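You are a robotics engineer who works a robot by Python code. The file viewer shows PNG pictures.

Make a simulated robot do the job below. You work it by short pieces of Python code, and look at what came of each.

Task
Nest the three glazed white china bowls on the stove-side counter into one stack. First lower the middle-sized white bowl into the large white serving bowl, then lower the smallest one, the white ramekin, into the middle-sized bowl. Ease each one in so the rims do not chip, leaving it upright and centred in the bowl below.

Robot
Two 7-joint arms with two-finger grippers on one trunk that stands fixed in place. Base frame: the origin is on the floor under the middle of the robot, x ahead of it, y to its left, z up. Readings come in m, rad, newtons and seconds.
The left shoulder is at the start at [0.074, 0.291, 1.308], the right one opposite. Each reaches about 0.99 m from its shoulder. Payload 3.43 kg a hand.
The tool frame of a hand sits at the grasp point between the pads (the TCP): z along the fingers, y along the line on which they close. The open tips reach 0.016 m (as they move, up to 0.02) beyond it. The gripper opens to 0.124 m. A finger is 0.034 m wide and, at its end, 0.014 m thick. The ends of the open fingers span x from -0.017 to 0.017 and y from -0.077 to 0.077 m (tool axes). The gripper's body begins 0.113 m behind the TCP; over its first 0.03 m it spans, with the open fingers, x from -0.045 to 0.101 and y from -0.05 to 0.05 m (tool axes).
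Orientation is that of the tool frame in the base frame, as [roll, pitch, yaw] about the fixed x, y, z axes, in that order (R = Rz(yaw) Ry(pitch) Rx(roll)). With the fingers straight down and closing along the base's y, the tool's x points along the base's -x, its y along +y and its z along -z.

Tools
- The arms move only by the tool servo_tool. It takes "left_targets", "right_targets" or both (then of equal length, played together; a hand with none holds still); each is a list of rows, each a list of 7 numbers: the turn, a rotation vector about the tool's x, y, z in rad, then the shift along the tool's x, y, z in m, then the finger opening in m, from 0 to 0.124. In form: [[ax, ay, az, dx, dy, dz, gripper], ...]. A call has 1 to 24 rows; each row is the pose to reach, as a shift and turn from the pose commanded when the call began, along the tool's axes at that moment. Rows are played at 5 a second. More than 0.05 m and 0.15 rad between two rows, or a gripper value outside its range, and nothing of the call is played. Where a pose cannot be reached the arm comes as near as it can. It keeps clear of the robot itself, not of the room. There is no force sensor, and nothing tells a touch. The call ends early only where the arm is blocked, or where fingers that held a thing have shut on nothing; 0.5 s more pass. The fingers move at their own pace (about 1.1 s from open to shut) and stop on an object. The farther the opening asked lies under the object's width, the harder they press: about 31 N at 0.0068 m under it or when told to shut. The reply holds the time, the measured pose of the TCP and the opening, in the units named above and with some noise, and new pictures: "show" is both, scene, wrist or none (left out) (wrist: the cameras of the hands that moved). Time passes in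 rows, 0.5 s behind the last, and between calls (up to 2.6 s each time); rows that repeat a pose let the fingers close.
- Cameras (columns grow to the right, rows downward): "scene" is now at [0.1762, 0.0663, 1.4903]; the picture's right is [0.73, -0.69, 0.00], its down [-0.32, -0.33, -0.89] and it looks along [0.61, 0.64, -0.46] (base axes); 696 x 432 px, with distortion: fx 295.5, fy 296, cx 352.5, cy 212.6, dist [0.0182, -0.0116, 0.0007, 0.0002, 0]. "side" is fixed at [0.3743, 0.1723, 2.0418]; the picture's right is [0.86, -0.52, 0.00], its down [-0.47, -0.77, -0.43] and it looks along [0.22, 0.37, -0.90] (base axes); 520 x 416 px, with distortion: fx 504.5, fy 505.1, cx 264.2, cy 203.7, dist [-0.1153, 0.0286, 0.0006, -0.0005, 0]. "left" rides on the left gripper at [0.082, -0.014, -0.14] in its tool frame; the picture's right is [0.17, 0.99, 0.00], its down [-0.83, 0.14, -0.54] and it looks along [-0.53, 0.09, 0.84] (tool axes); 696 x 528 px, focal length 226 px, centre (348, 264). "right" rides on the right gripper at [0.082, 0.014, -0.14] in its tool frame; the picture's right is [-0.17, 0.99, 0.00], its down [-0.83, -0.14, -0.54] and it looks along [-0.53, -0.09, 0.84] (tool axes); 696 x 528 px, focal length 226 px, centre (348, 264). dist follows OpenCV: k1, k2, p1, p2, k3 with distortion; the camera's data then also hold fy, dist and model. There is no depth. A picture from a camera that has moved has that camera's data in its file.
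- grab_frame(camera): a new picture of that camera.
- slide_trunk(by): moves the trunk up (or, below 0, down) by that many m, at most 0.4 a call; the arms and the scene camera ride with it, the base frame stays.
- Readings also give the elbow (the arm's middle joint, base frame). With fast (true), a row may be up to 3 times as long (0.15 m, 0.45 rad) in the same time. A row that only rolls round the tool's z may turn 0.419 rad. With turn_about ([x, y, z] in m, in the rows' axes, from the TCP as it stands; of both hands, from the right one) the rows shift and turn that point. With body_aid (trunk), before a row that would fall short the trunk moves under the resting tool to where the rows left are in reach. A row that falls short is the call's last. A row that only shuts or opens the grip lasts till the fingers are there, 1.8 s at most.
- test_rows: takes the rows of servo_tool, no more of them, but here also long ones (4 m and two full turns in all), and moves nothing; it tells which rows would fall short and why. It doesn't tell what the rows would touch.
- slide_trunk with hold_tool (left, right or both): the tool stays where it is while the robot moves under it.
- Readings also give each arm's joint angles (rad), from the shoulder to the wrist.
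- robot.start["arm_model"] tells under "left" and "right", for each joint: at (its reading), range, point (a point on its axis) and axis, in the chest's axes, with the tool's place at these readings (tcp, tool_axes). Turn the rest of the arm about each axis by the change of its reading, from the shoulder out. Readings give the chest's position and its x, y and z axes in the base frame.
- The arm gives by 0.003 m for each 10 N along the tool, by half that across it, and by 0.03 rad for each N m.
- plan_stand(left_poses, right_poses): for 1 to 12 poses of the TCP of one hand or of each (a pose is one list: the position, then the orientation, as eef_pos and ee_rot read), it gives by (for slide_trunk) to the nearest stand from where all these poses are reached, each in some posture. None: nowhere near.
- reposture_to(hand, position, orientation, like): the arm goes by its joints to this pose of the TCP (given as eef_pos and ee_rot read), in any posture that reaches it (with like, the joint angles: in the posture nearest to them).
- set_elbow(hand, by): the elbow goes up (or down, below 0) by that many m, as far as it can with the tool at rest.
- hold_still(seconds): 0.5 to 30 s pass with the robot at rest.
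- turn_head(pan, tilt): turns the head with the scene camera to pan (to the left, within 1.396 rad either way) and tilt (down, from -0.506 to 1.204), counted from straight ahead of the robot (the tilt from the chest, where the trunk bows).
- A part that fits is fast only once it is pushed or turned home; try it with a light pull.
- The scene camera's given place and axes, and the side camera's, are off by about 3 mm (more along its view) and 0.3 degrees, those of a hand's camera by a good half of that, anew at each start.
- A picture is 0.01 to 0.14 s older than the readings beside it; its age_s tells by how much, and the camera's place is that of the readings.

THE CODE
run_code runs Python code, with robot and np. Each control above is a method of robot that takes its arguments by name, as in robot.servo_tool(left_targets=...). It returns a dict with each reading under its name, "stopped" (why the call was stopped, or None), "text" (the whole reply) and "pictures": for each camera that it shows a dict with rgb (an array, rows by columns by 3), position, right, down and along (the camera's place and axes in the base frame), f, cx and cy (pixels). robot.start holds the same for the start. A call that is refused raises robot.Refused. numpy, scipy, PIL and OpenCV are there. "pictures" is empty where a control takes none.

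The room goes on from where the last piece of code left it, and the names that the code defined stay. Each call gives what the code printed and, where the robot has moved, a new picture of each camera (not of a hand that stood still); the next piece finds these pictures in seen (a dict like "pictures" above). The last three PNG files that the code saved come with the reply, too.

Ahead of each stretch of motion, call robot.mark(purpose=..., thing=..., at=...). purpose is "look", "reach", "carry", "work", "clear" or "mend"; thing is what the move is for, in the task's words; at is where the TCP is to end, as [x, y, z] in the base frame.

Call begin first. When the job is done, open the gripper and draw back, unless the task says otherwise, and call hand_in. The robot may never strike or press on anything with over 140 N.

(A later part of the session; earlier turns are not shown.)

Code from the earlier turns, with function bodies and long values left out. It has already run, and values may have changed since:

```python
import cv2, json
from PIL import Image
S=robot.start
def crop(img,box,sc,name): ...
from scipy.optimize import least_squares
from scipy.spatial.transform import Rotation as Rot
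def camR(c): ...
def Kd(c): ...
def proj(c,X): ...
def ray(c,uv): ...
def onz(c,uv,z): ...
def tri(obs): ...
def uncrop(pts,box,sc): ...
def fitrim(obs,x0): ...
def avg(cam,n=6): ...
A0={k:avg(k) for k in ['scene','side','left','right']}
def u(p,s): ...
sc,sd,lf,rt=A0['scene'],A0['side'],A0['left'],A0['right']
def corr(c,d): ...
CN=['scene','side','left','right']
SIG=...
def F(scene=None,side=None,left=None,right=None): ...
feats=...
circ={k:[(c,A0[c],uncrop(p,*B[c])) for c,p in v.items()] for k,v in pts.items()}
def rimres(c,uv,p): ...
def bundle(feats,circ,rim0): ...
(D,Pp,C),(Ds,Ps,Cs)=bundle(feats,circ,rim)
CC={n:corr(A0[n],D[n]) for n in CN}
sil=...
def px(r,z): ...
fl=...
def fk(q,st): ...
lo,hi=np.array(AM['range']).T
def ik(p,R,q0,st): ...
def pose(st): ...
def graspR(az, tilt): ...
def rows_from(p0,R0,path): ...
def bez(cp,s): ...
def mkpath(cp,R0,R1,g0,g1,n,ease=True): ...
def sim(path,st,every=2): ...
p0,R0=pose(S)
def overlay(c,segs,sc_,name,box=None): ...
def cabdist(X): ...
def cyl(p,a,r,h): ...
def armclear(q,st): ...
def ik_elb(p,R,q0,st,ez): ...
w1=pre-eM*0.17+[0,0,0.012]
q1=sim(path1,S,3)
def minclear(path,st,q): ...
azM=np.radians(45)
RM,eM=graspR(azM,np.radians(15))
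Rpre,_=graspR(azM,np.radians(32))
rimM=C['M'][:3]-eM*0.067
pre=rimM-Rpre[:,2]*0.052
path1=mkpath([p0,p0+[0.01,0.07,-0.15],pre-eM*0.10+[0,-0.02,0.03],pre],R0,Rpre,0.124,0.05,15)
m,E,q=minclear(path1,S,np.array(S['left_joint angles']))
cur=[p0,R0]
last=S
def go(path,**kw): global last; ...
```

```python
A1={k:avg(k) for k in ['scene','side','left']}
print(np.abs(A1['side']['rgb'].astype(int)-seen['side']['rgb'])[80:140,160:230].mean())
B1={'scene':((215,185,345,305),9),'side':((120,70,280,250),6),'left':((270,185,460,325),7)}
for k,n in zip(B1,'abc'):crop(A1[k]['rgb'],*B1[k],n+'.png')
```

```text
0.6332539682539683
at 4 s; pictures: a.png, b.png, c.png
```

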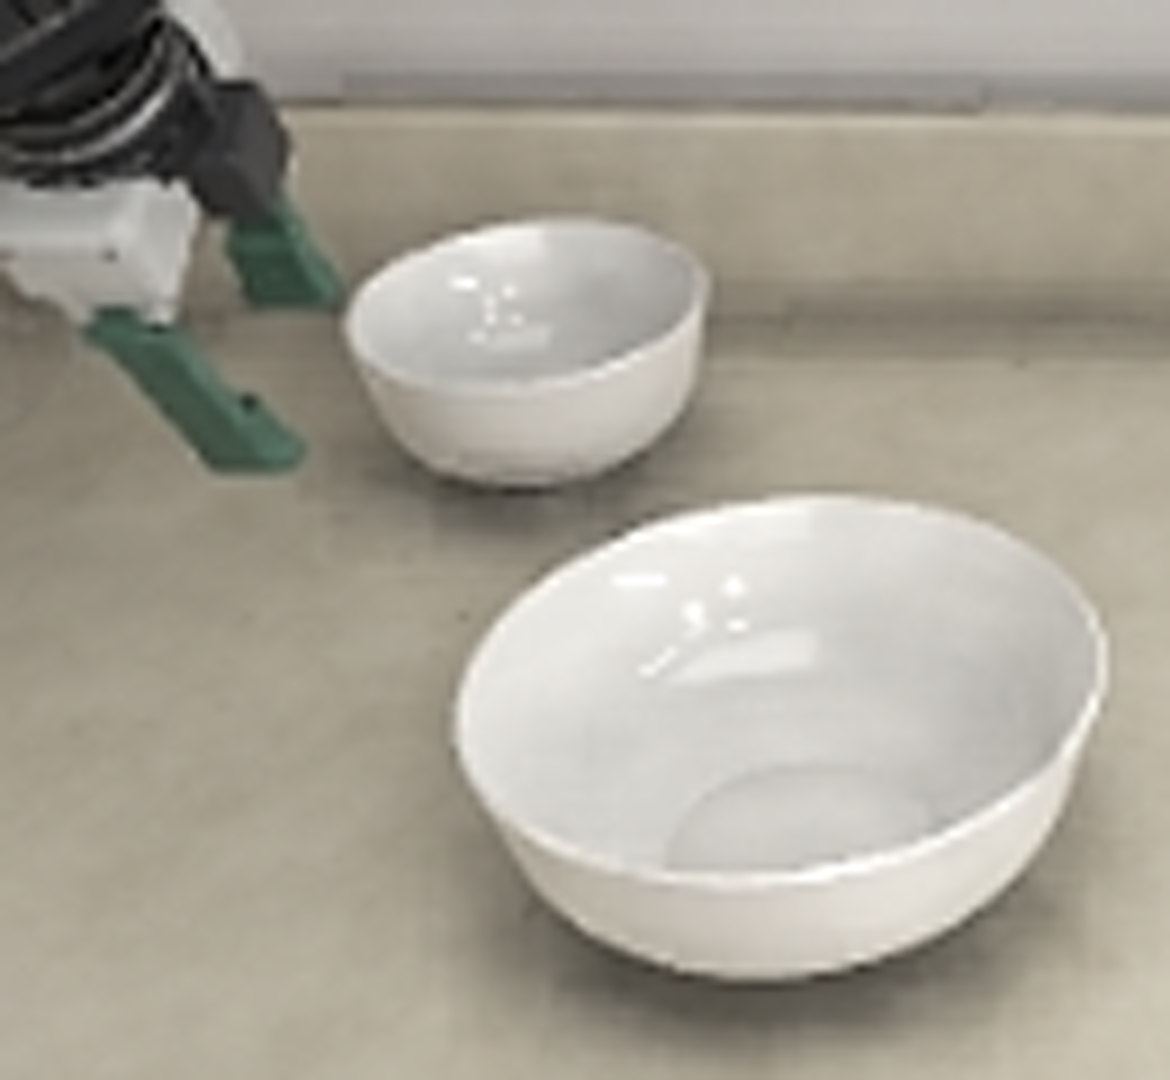

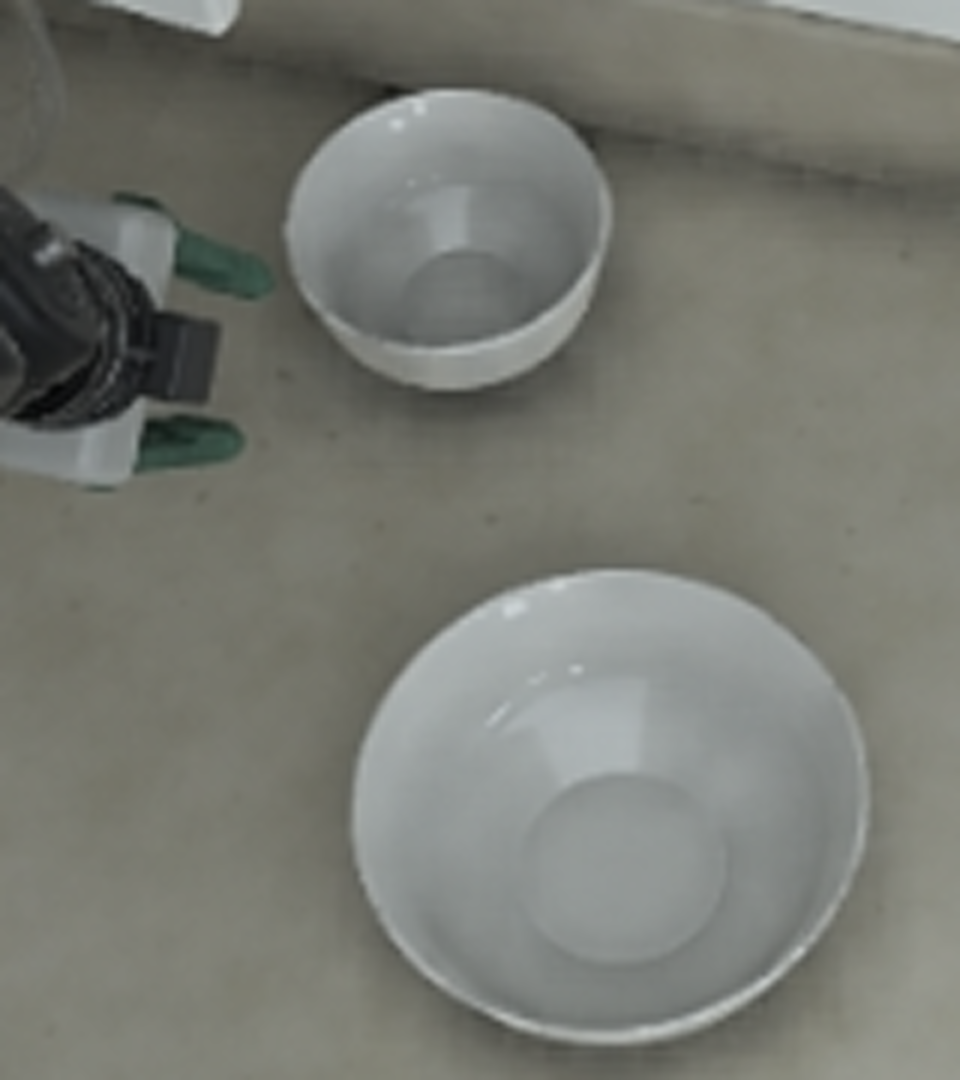

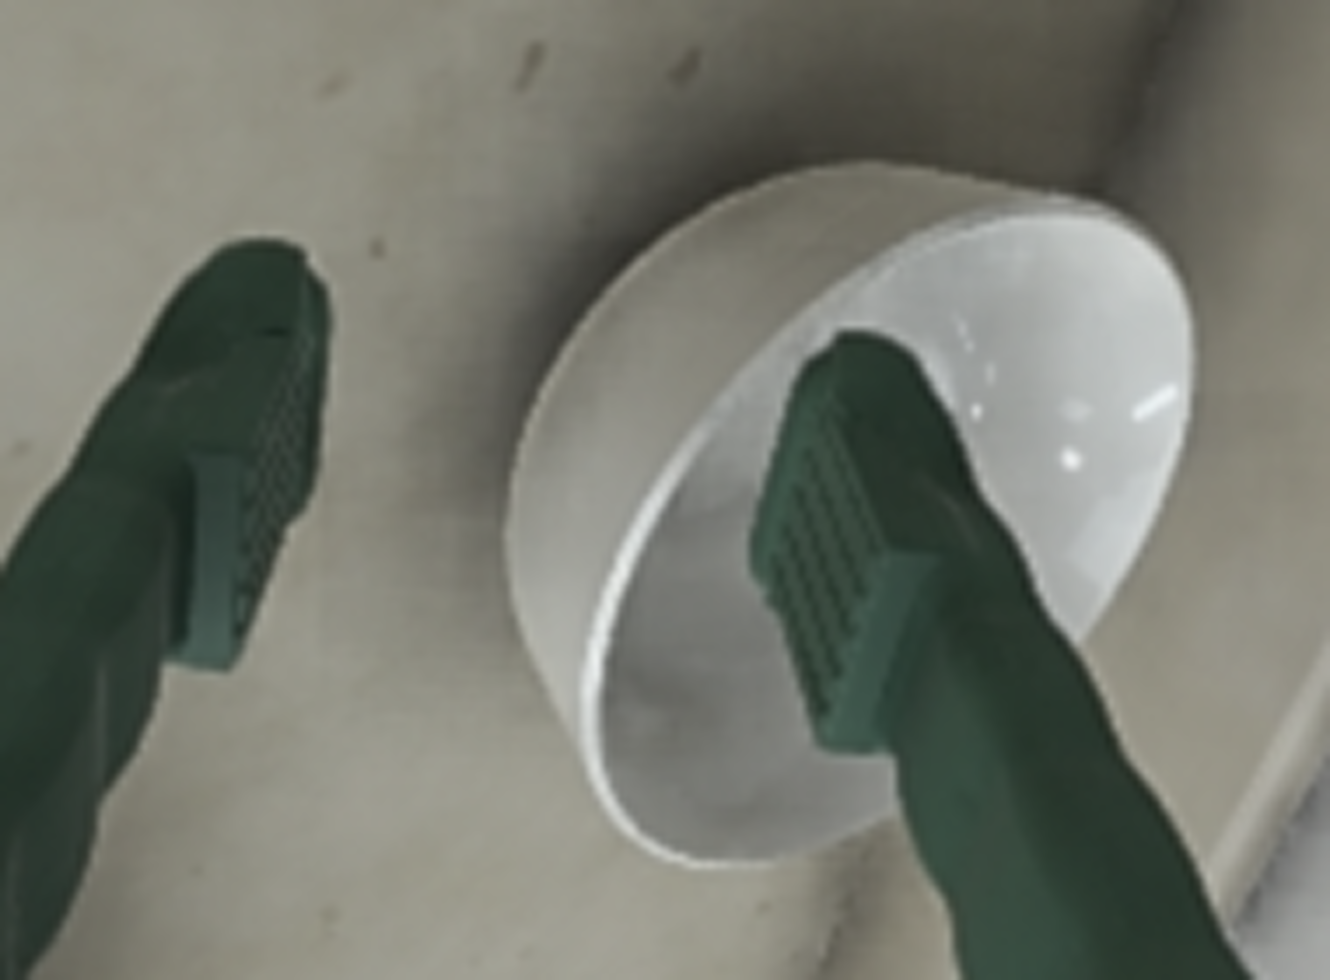

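```python
C1={n:corr(A1[n],D[n]) for n in A1}
for p in [(285,375),(332,435),(491,519),(379,525),(203,496),(698,500),(851,530)]:
    X=onz(C1['side'],uncrop(p,*B1['side']),0.914);uv=proj(C1['left'],X)[0];print(p,X,uv,(uv-(270,185)+.5)*7)
circ['M2']=[('scene',A1['scene'],uncrop([(345,325),(375,280),(450,240),(560,217),(640,227),(700,262),(709,288),(680,330),(600,372),(510,392),(430,390),(365,362)],*B1['scene'])),
('side',A1['side'],uncrop([(285,232),(305,170),(370,110),(455,88),(540,106),(598,160),(613,215),(590,280),(530,337),(440,360),(360,342),(303,292)],*B1['side'])),
('left',A1['left'],uncrop([(580,700),(600,590),(665,460),(750,355),(850,273),(950,222),(1060,203),(1140,228),(1185,295),(1194,370),(1172,490),(1100,622),(860,838),(760,866),(690,866),(620,830),(590,775)],*B1['left']))]
circ['L']+= [('side',A1['side'],uncrop([(352,815),(380,710),(470,612),(615,568),(740,600),(840,695),(870,800),(840,910),(750,1005),(610,1045),(480,1015),(385,925)],*B1['side']))]
crop(A1['left']['rgb'],(10,315,300,515),4.5,'a.png')
```

```text
(285, 375) [[0.5313 0.9437 0.914 ]] [344.1628 191.9009] [522.6399  51.8064]
(332, 435) [[0.5353 0.9045 0.914 ]] [322.6178 217.5123] [371.8244 231.0858]
(491, 519) [[0.5754 0.8302 0.914 ]] [300.0308 275.7995] [213.7158 639.0965]
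(379, 525) [[0.5324 0.8528 0.914 ]] [290.4444 246.8443] [146.6105 436.4099]
(203, 496) [[0.4729 0.906  0.914 ]] [288.3492 177.2677] [131.9444 -50.6263]
(698, 500) [[0.6569 0.7921 0.914 ]] [315.5348 314.4077] [322.2439 909.3541]
(851, 530) [[0.7061 0.7449 0.914 ]] [312.9257 341.59  ] [ 303.9798 1099.6302]
at 4 s; pictures: a.png
```

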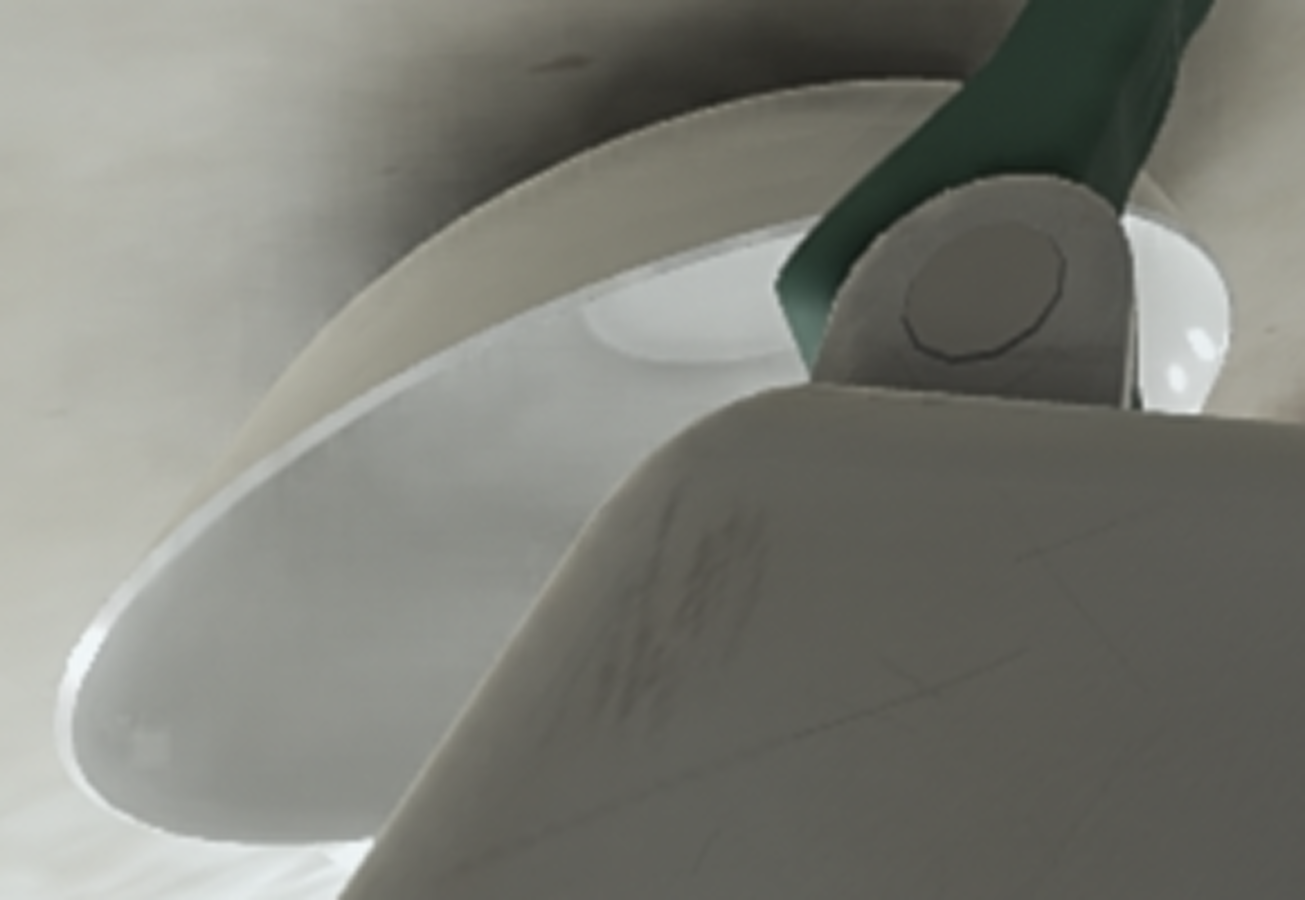

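```python
bL=((10,315),4.5)
circ['L']+=[('left',A1['left'],uncrop([(55,720),(75,650),(150,552),(260,460),(400,372),(600,281),(790,221),(1170,218),(1218,262),(1232,320),(1212,392),(340,843),(250,842),(150,826),(85,785)],*bL))]
feats['s1']=[('side',A1['side'],uncrop((285,375),*B1['side'])),('left',A1['left'],uncrop((532,63),*B1['left']))]
feats['s2']=[('side',A1['side'],uncrop((332,435),*B1['side'])),('left',A1['left'],uncrop((378,247),*B1['left']))]
C['M2']=np.array([0.62,0.93,0.983,0.07])
(D,Pp,C),(Ds,Ps,Cs)=bundle(feats,circ,C)
for n in D:print(n,D[n],(D[n]/SIG[n]).round(1))
for k in ['s1','s2','mark','scr2','LdBR','cab']:print(k,Pp[k],Ps[k])
for k in C:print(k,C[k],Cs[k],[np.std(rimres(corr(c,D[n]),uv,C[k])).round(2) for n,c,uv in circ[k]])
C1={n:corr(A1[n],D[n]) for n in A1};CC={n:corr(A0[n],D[n]) for n in CN}
SIL=[(k,CC[n],uv) for k in sil for n,uv in sil[k]]+[('M2',C1['left'],uncrop([(1050,194),(960,173),(870,160),(780,175),(690,215),(600,295),(540,385),(510,480),(506,550),(525,630),(560,715)],*B1['left'])),
('M2',C1['scene'],uncrop([(365,385),(395,440),(440,470),(520,486),(600,472),(660,425),(695,370)],*B1['scene'])),
('L',C1['left'],uncrop([(200,490),(280,380),(350,300),(450,222),(570,158),(700,108),(830,82),(940,78)],*bL))]
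def plotsil():
    im=np.full((1000,1300,3),255,np.uint8)
    for g in np.arange(0,0.111,0.01):
        cv2.line(im,px(g,0.914),px(g,1.0),(220,220,220),1);cv2.line(im,px(0,0.914+g),px(0.11,0.914+g),(220,220,220),1)
    for k,c,uv in SIL:
        if k=='M':continue
        col={'L':(255,0,0),'M':(0,150,0),'S':(0,0,255)}[k[0]]
        for q in uv:
            zs=np.linspace(0.914,C[k][2],60)
            X=np.array([onz(c,q,z)[0] for z in zs]);r=np.linalg.norm(X[:,:2]-C[k][:2],axis=1)
            pp=np.array([px(a,b) for a,b in zip(r,zs) if a<C[k][3]+0.003])
            if len(pp):cv2.polylines(im,[pp],False,col,1,cv2.LINE_AA)
        cv2.circle(im,px(C[k][3],C[k][2]),6,col,-1)
    Image.fromarray(im).save('a.png')
plotsil()
fl2={'M2':[(C1['side'],uncrop([(405,310),(420,272),(470,250),(515,265),(537,305)],*B1['side']))],'L':[(CC[n],uv) for n,uv in fl['L']]+[(C1['left'],uncrop([(582,310),(605,345),(680,362),(770,353)],*bL))],'S':[(CC[n],uv) for n,uv in fl['S']]}
for k in fl2:
    r=least_squares(lambda p:np.concatenate([rimres(c,uv,np.r_[C[k][:2],p]) for c,uv in fl2[k]]),[0.92,0.03]);print(k,r.x,np.std(r.fun))
```

```text
rms 0.9234888446754111
scene [ 0.0019 -0.0073 -0.0013  0.0024  0.0021 -0.0027] [ 0.4 -1.6 -0.3  0.8  0.7 -0.5]
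side [ 0.0053  0.0004 -0.0006 -0.0006 -0.0047 -0.0058] [ 1.2  0.1 -0.1 -0.2 -1.6 -1.2]
left [-0.0004  0.0032 -0.003  -0.0007  0.0007 -0.0026] [-0.2  1.2 -1.1 -0.4  0.4 -0.9]
right [ 0.0036  0.0001 -0.0003 -0.0004  0.0009  0.0022] [ 1.4  0.  -0.1 -0.2  0.5  0.7]
s1 [0.5341 0.9427 0.9144] [0.0024 0.0014 0.0033]
s2 [0.5374 0.902  0.9158] [0.0022 0.0012 0.003 ]
mark [0.729  0.5281 0.912 ] [0.0028 0.0024 0.0046]
scr2 [0.2014 0.7577 0.9149] [0.0019 0.0023 0.0038]
LdBR [0.5002 0.721  1.4026] [0.0018 0.0024 0.0022]
cab [0.8884 0.4204 1.3826] [0.0026 0.0018 0.0023]
L [0.5455 0.6514 0.99   0.0999] [0.0014 0.0009 0.0018 0.0003] [np.float64(0.26), np.float64(0.38), np.float64(0.28), np.float64(1.14), np.float64(0.41), np.float64(0.44)]
M [0.5658 0.9592 0.9813 0.0701] [0.0018 0.0018 0.0025 0.0004] [np.float64(0.2), np.float64(0.3), np.float64(0.39)]
S [0.7568 0.4215 0.9535 0.0504] [0.0017 0.0012 0.0022 0.0003] [np.float64(0.19), np.float64(0.28), np.float64(0.41), np.float64(0.4)]
M2 [0.6192 0.9293 0.9848 0.0705] [0.0017 0.001  0.0019 0.0003] [np.float64(0.35), np.float64(0.2), np.float64(0.44)]
M2 [0.9186 0.0302] 0.5586990669640136
L [0.9225 0.0417] 0.4749401788551991
S [0.9205 0.0187] 0.3696771131425432
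at 4 s; pictures: a.png
```

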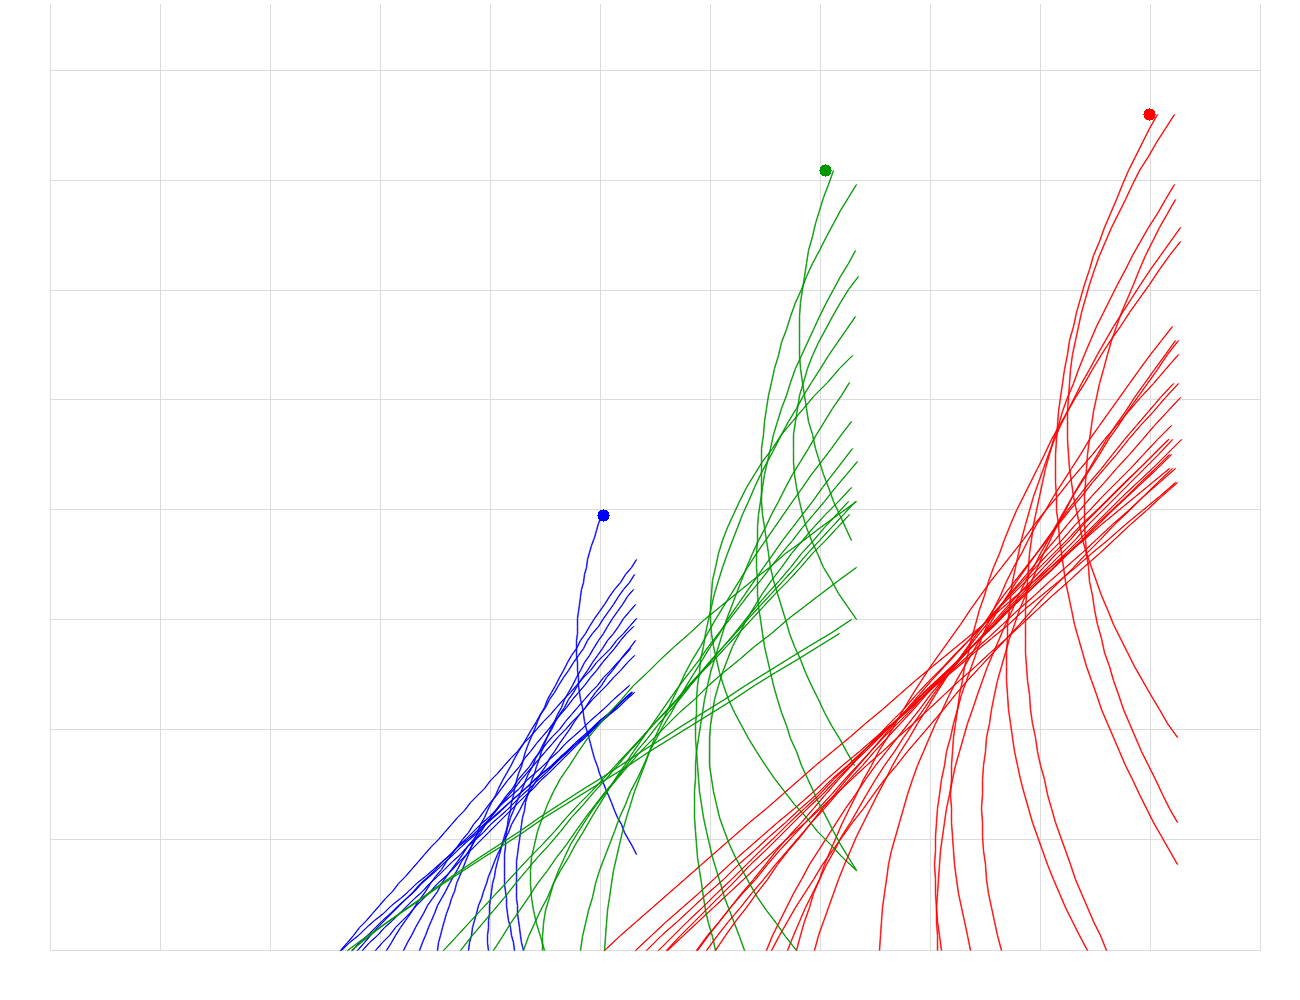

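```python
def circpts(p,n=720):
    t=np.linspace(0,2*np.pi,n);R=Rot.from_rotvec([p[4],p[5],0]).as_matrix() if len(p)>4 else np.eye(3)
    return p[:3]+p[3]*np.c_[np.cos(t),np.sin(t),0*t]@R.T
def cres(c,uv,p,tube=0.0):
    X=circpts(p);a=proj(c,X);cen=proj(c,p[:3])[0];out=[]
    T=np.gradient(a,axis=0);T/=np.linalg.norm(T,axis=1)[:,None];N=np.c_[T[:,1],-T[:,0]]
    if np.mean(np.sum(N*(a-cen),1))<0:N=-N
    for q in uv:
        i=np.argmin(((a-q)**2).sum(1));
        off=0
        if tube:
            J=np.array([proj(c,X[i]+d*1e-3)[0]-a[i] for d in np.eye(3)])*1e3;off=tube*np.linalg.norm(J@N[i])
        out.append((q-a[i])@N[i]-off)
    return np.array(out)
def fitc(obs,p0,free,tube=0.002):
    p0=np.array(p0,float)
    def f(x):
        p=p0.copy();p[free]=x;return np.concatenate([cres(c,uv,p,tube) for c,uv in obs])
    r=least_squares(f,p0[free],diff_step=None,x_scale=0.01,loss='soft_l1',f_scale=0.7);p=p0.copy();p[free]=r.x;return p,np.std(r.fun).round(2)
for k in ['M','M2','L','S']:
    o=[(corr(c,D[n]),uv) for n,c,uv in circ[k]]
    print(k,'fixed',*fitc(o[:2],np.r_[C[k],0,0],[0,1,2,3,4,5]));print(k,'all  ',*fitc(o,np.r_[C[k],0,0],[0,1,2,3,4,5]));print(k,'level',*fitc(o,np.r_[C[k],0,0],[0,1,2,3]))
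pl,Rl=pose(last);print(Rl.T@(A1['left']['position']-pl),R0.T@(A0['left']['position']-p0),Rl.T@A1['left']['along'],R0.T@A0['left']['along'])
print(robot.grab_frame(camera='side')['text'])
```

```text
M fixed [ 0.5659  0.959   0.9814  0.0679 -0.0029  0.0225] 0.21
M all   [0.5657 0.9591 0.9812 0.0677 0.0024 0.0075] 0.29
M level [0.5657 0.9592 0.9812 0.0677 0.     0.    ] 0.29
M2 fixed [ 0.6192  0.9298  0.9841  0.0684 -0.0119 -0.0156] 0.23
M2 all   [ 0.6192  0.9293  0.9847  0.0679  0.0027 -0.0042] 0.25
M2 level [0.6192 0.9293 0.9847 0.068  0.     0.    ] 0.26
L fixed [ 0.5457  0.6516  0.9896  0.0985 -0.0085  0.0124] 0.37
L all   [0.5454 0.6515 0.99   0.0976 0.0061 0.0013] 0.69
L level [0.5455 0.6515 0.9899 0.0975 0.     0.    ] 0.68
S fixed [ 0.756   0.4212  0.9548  0.0485 -0.0211  0.0119] 0.23
S all   [ 0.7569  0.4215  0.9532  0.048  -0.0043 -0.0063] 0.34
S level [0.7569 0.4215 0.9533 0.048  0.     0.    ] 0.34
[ 0.0816 -0.0127 -0.1422] [ 0.0831 -0.0144 -0.1409] [-0.533   0.092   0.8411] [-0.5313  0.0889  0.8425]
taken
at 4 s; pictures: none, as the robot has not moved
```

```python
cM=np.array([0.6192,0.9293,0.984])
rimM=cM-eM*0.067
Rpre2,_=graspR(azM,np.radians(29))
pre2=rimM-Rpre2[:,2]*0.043
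path=mkpath([cur[0],pre2+[-0.01,0,0.004],pre2],cur[1],Rpre2,0.05,0.045,5)
m,E,q=minclear(path,last,np.array(last['left_joint angles']));print(m,E)
gM=rimM+RM[:,2]*0.006
print(minclear(mkpath([pre2,gM],Rpre2,RM,.045,.03,5),last,q))
print(robot.test_rows(left_targets=rows_from(*cur,path+[(gM,RM,0.03)]))['text'])
if m>0.035:
    robot.mark(purpose='reach',thing='middle-sized white bowl',at=[float(v) for v in gM])
    r=go(path)
    A2={k:avg(k,4) for k in ['scene','side','left']};C2={n:corr(A2[n],D[n]) for n in A2}
    sg=[(circpts(np.r_[C['M2']]),(255,0,0))]
    overlay(C2['left'],sg,5,'a.png',(270,130,490,330));overlay(C2['side'],sg,8,'b.png',(140,70,260,170));overlay(C2['scene'],sg,9,'c.png',(220,180,330,270))
```

```text
0.03463125414392401 2.7655278082498894e-05
(np.float64(0.037562657760102036), np.float64(7.258656832000389e-05), array([-0.8409,  2.2242,  0.1522,  0.6204, -0.4732,  0.7896,  1.0406]))
every row is in reach
at 4 s; pictures: scene, side
```

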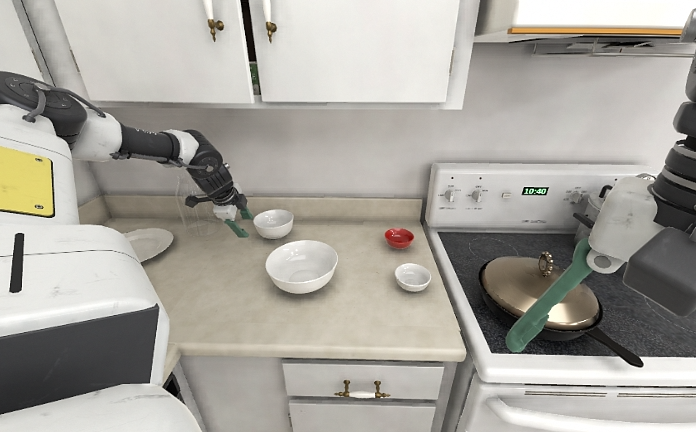

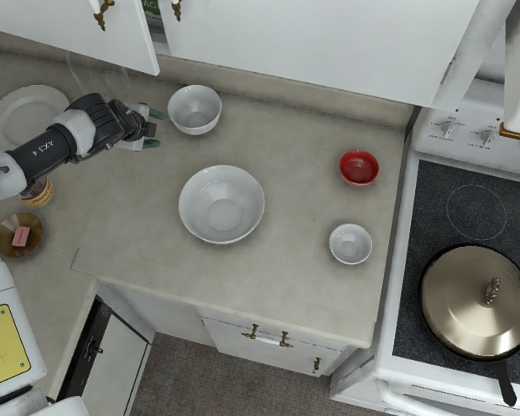

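```python
robot.mark(purpose='reach',thing='middle-sized white bowl',at=[float(v) for v in gM])
r=go(path)
A2={k:avg(k,4) for k in ['scene','side','left']};C2={n:corr(A2[n],D[n]) for n in A2}
sg=[(circpts(np.r_[C['M2']]),(255,0,0))]
overlay(C2['left'],sg,5,'a.png',(270,130,490,330));overlay(C2['side'],sg,8,'b.png',(140,70,260,170));overlay(C2['scene'],sg,9,'c.png',(220,180,330,270))
```

```text
clock: 5.1
left_eef_pos: [0.557, 0.8637, 1.0204]
left_ee_rot: [2.634, 0.001, 2.357]
left_gripper_width: 0.044
left_joint angles: [-0.293, 2.035, 0.07, 1.208, -0.616, 0.169, 0.93]
left_elbow: [0.2145, 0.6345, 1.4146]
right_eef_pos: [0.4327, 0.028, 1.2593]
right_ee_rot: [3.141, 0.002, -3.14]
right_gripper_width: 0.1239
right_joint angles: [2.845, -0.017, -1.719, 1.648, -1.328, 0.796, -3.009]
right_elbow: [0.3433, -0.2561, 1.5841]
left joints allow a turn about the tool's z of: [4.887, -2.443]
trunk travel left (down, up): [-0.463, 0.128]
chest position: [0.0558, -0.0001, 1.3174]
chest axes: [[0.8954, -0.0001, -0.4452], [0.0001, 1.0, 0.0], [0.4452, 0.0, 0.8954]]
head pan, tilt: [0.812, 0.476]
stopped None err [-0.0001 -0.0035 -0.0012] [ 0.0003 -0.0017  0.0008] clear 0.03553115404956223
at 5 s; pictures: scene, left, side, a.png, b.png, c.png
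```

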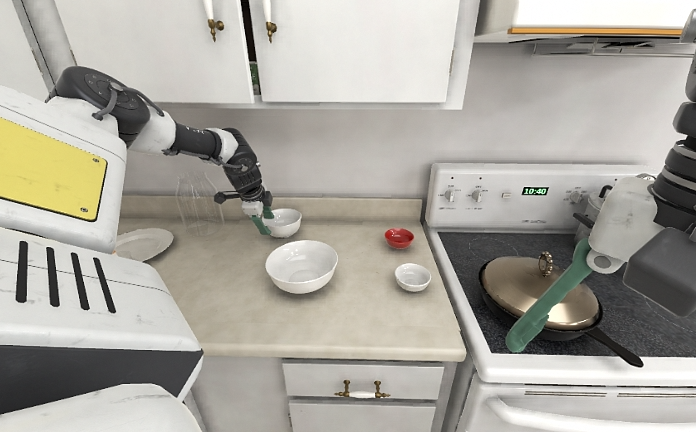

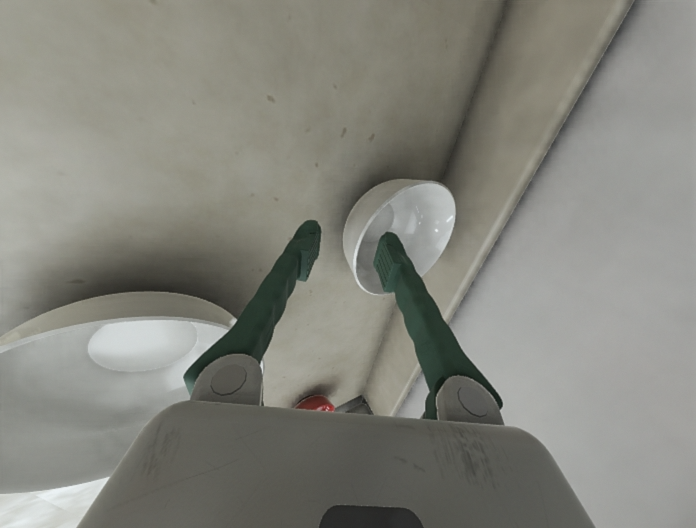

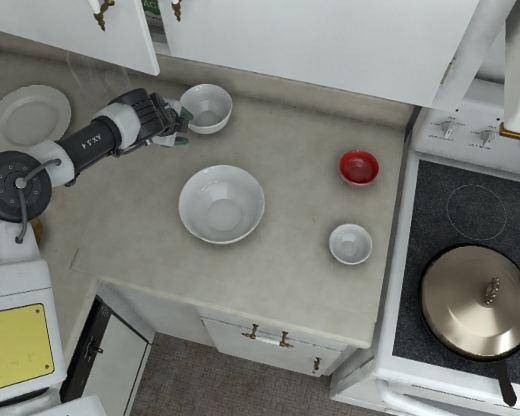

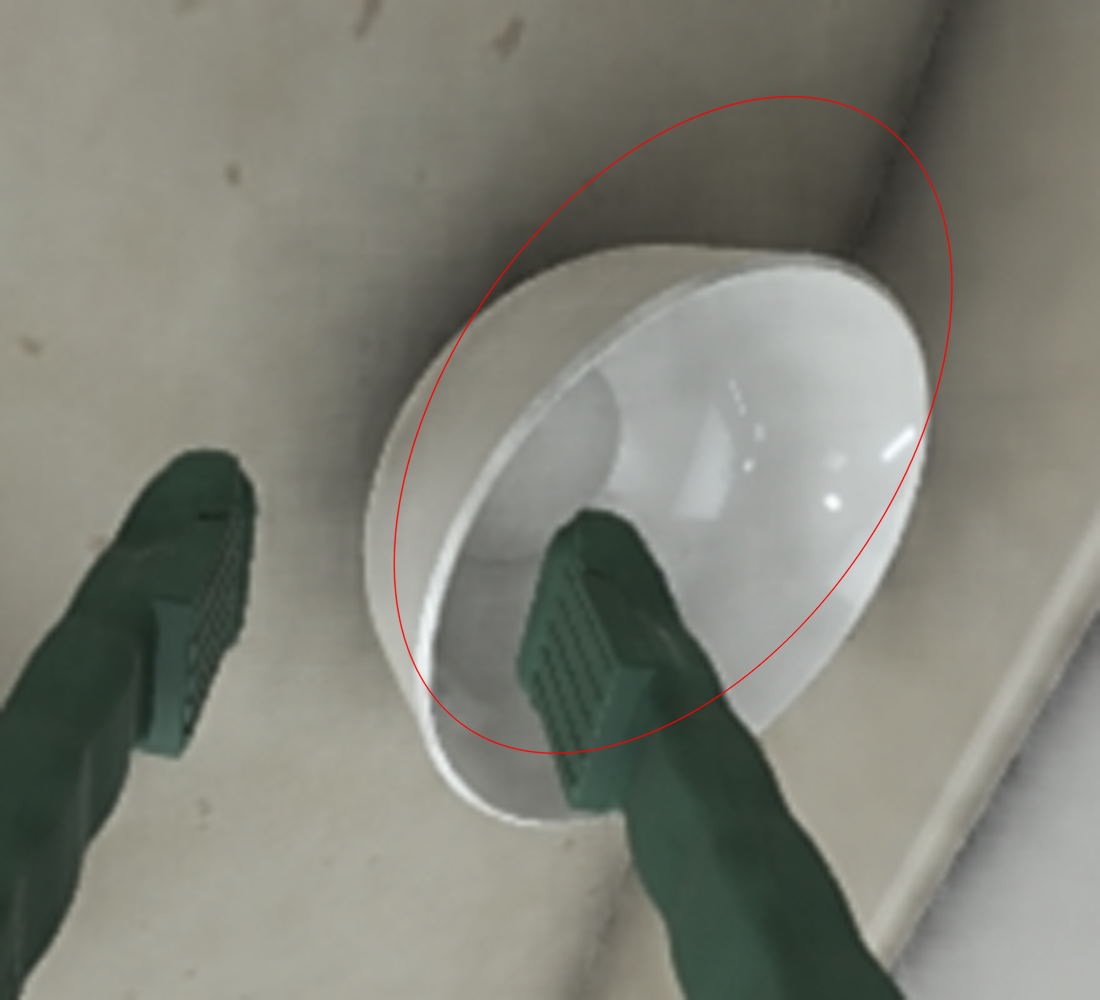

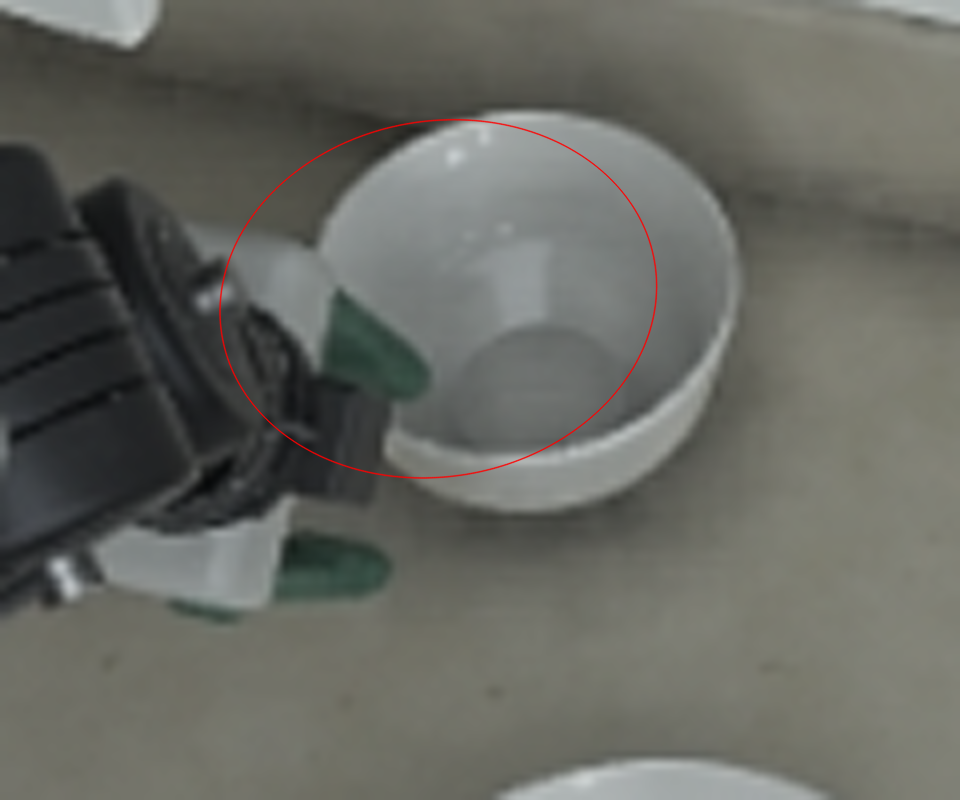

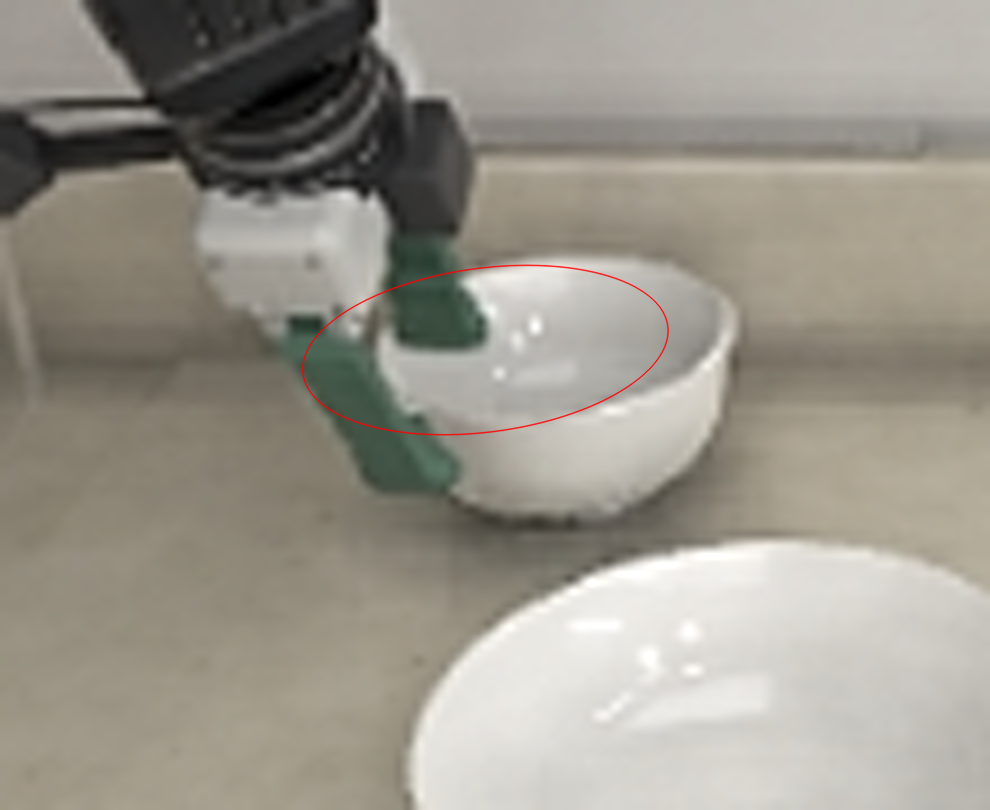

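```python
from scipy.ndimage import map_coordinates, gaussian_filter
b2={'left':((270,130),5),'side':((140,70),8),'scene':((220,180),9)}
o3=[('left',A2['left'],uncrop([(418,680),(432,570),(490,455),(580,350),(690,278),(800,253),(870,275),(918,340),(929,420),(905,535),(850,635),(770,727),(590,818),(530,827),(470,803),(430,750)],*b2['left'])),
('side',A2['side'],uncrop([(320,240),(370,170),(450,122),(530,108),(630,130),(710,195),(740,280),(715,360),(640,432),(530,466),(430,452)],*b2['side'])),
('scene',A2['scene'],uncrop([(480,272),(590,254),(680,268),(730,298),(738,325),(700,370),(620,407),(520,423),(450,417)],*b2['scene']))]
pM3,e=fitc([(corr(c,D[n]),uv) for n,c,uv in o3],[0.645,0.92,0.984,0.068,0,0],[0,1,2,3,4,5]);print(pM3,e)
last=robot.hold_still(seconds=1.0);print(last['left_eef_pos'],last['left_ee_rot'],cur[0])
A3={k:avg(k,4) for k in ['scene','side','left']};C3={n:corr(A3[n],D[n]) for n in A3}
sg=[(circpts(pM3),(255,0,0))]
overlay(C3['left'],sg,5,'a.png',(270,130,490,330));overlay(C3['side'],sg,8,'b.png',(140,70,260,170));overlay(C3['scene'],sg,9,'c.png',(220,180,330,270))
```

```text
[ 0.6441  0.9182  0.9846  0.0681 -0.0051  0.0015] 0.33
[0.5569, 0.8638, 1.0203] [2.634, 0.001, 2.357] [0.5571 0.8672 1.0216]
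at 6 s; pictures: scene, side, a.png, b.png, c.png
```

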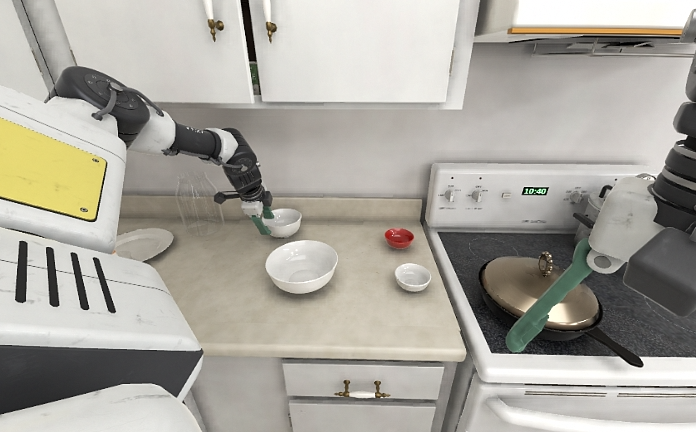

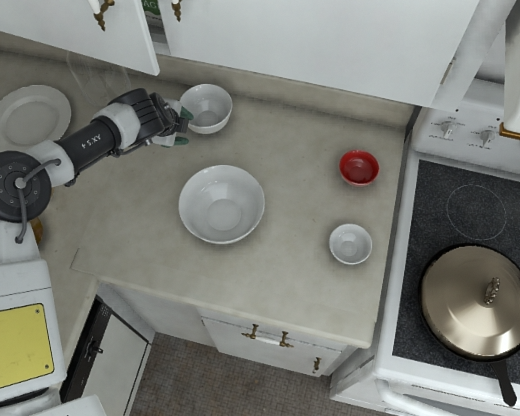

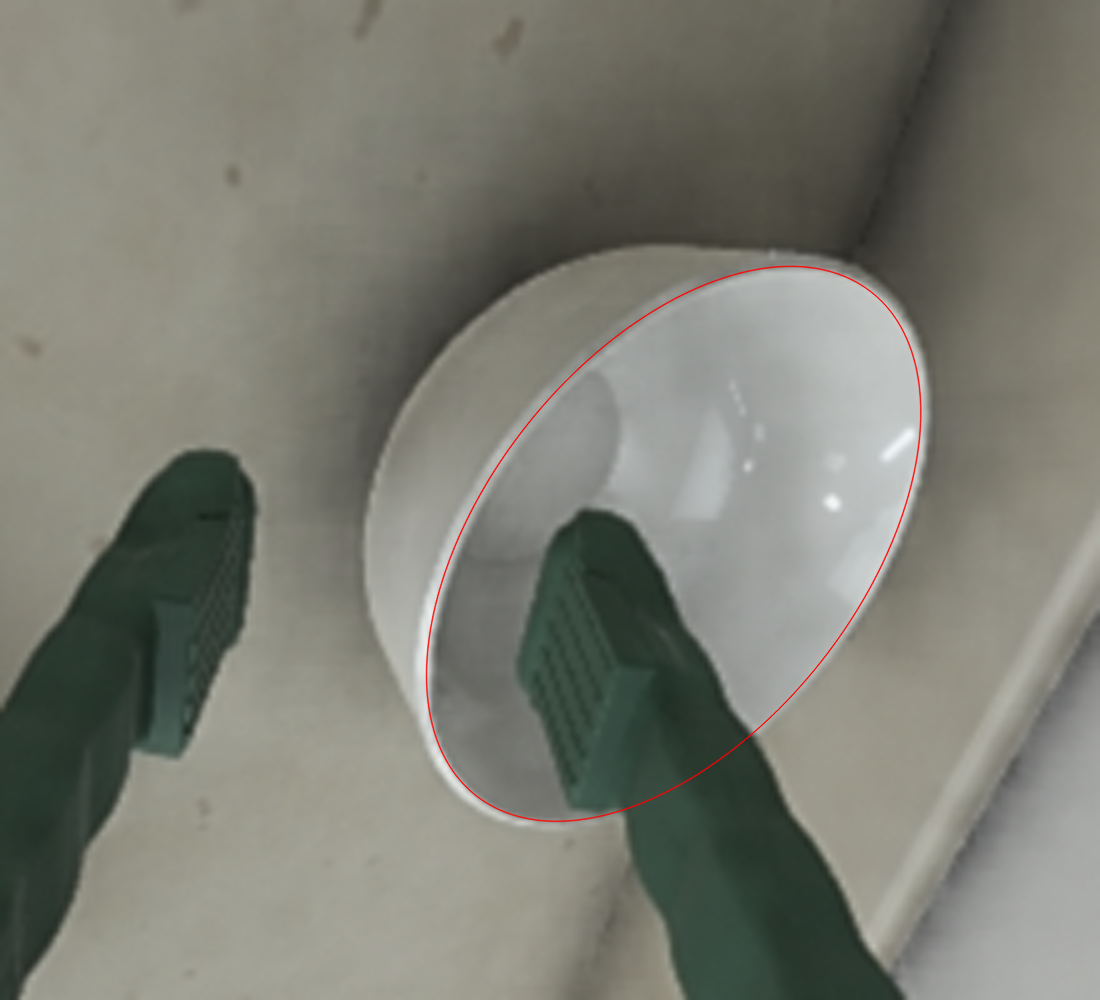

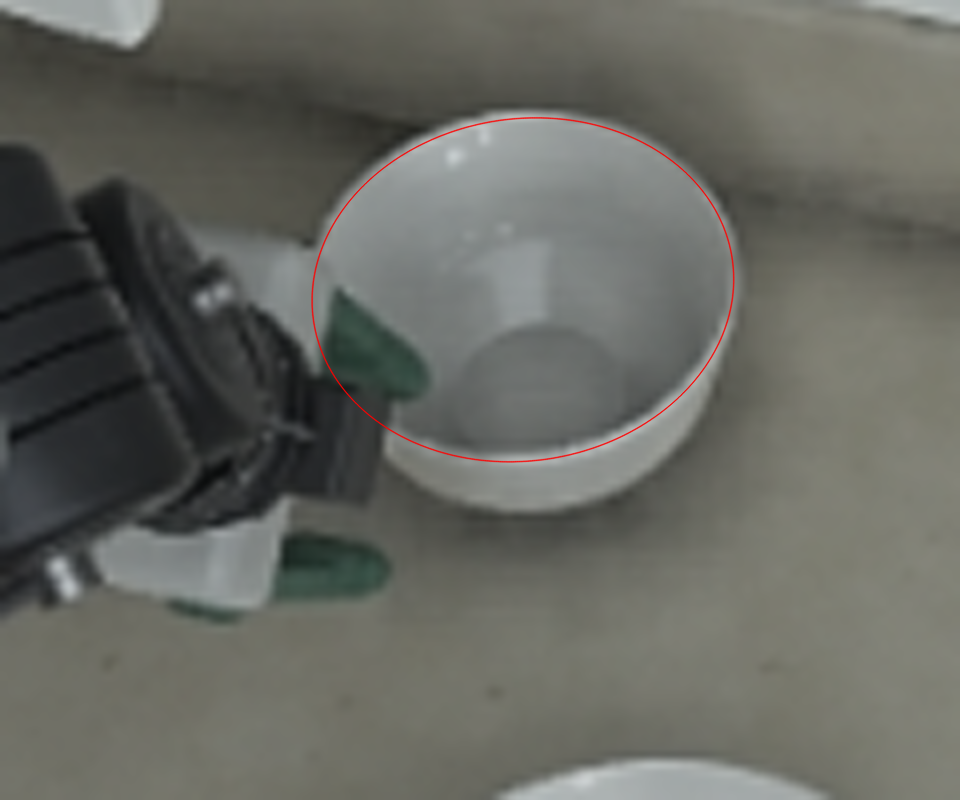

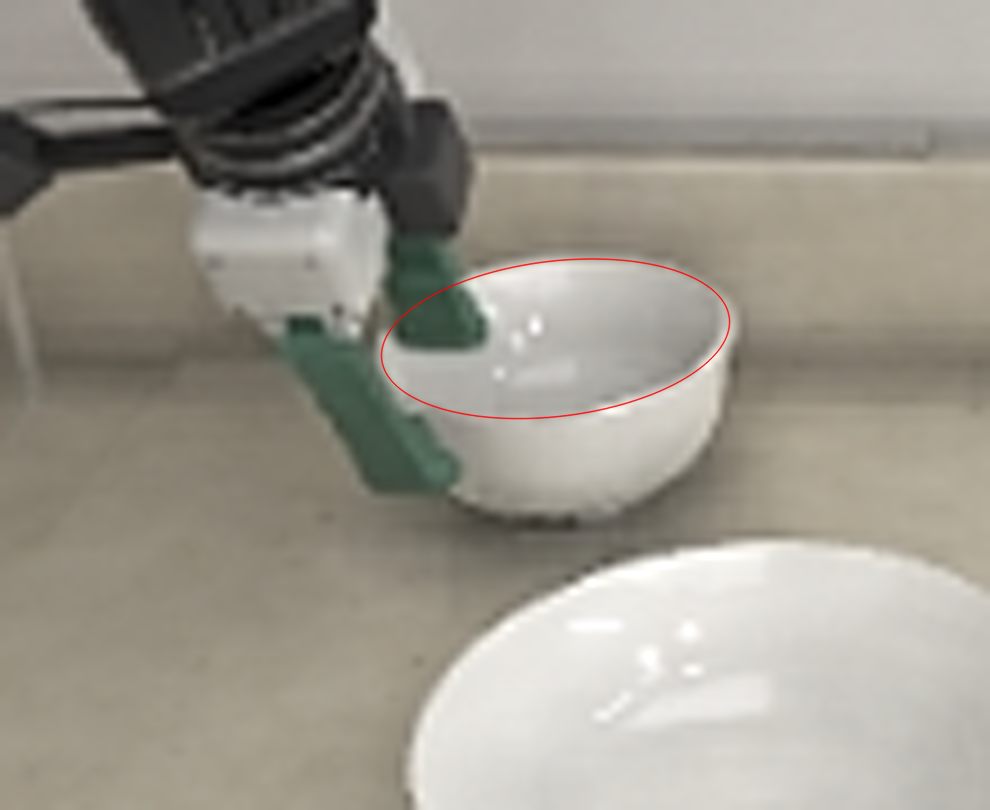

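```python
azM=np.radians(42);RM,eM=graspR(azM,np.radians(14))
cM=pM3[:3].copy();rimM=cM-eM*0.0672
gM=rimM+RM[:,2]*0.004
off=np.array([0.0005,0.002,0.0013])
path=mkpath([cur[0],rimM-RM[:,2]*0.028-eM*0.004+off,gM+off],cur[1],RM,0.045,0.032,7)
m,E,q=minclear(path,last,np.array(last['left_joint angles']));print(m,E,q)
t=robot.test_rows(left_targets=rows_from(*cur,path))['text'];print(t)
if m>0.025 and 'every' in t:
    robot.mark(purpose='reach',thing='middle-sized white bowl',at=[float(v) for v in gM])
    r=go(path);pl,Rl=pose(r);print('tcp-target in tool',Rl.T@(pl-gM))
    A4={k:avg(k,4) for k in ['scene','side','left']};C4={n:corr(A4[n],D[n]) for n in A4}
    sg=[(circpts(pM3),(255,0,0)),(pl,(255,255,0))]
    overlay(C4['left'],sg,5,'a.png',(290,120,510,330));overlay(C4['side'],sg,8,'b.png',(140,70,260,170));overlay(C4['scene'],sg,9,'c.png',(220,180,330,270))
```

```text
0.033026001261618025 9.875540619163022e-05 [-0.9625  2.2797  0.1631  0.4488 -0.4078  0.9301  1.0661]
every row is in reach
clock: 7.9
left_eef_pos: [0.5943, 0.8753, 0.9802]
left_ee_rot: [2.904, -0.003, 2.299]
left_gripper_width: 0.0333
left_joint angles: [-0.977, 2.283, 0.183, 0.431, -0.436, 0.939, 1.038]
left_elbow: [0.3324, 0.5788, 1.3143]
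right_eef_pos: [0.4334, 0.0281, 1.2591]
right_ee_rot: [3.141, 0.002, -3.14]
right_gripper_width: 0.1239
right_joint angles: [2.845, -0.017, -1.719, 1.648, -1.328, 0.796, -3.009]
right_elbow: [0.3442, -0.2533, 1.5858]
left joints allow a turn about the tool's z of: [5.061, -2.094]
trunk travel left (down, up): [-0.463, 0.128]
chest position: [0.0565, 0.0, 1.3173]
chest axes: [[0.8952, 0.0, -0.4457], [0.0, 1.0, -0.0001], [0.4457, 0.0001, 0.8952]]
head pan, tilt: [0.812, 0.476]
stopped None err [-0.0011 -0.0005 -0.0018] [-0.0023  0.007  -0.0048] clear 0.06485794089419256
tcp-target in tool [0.0015 0.0004 0.0006]
at 8 s; pictures: scene, left, side, a.png, b.png, c.png
```

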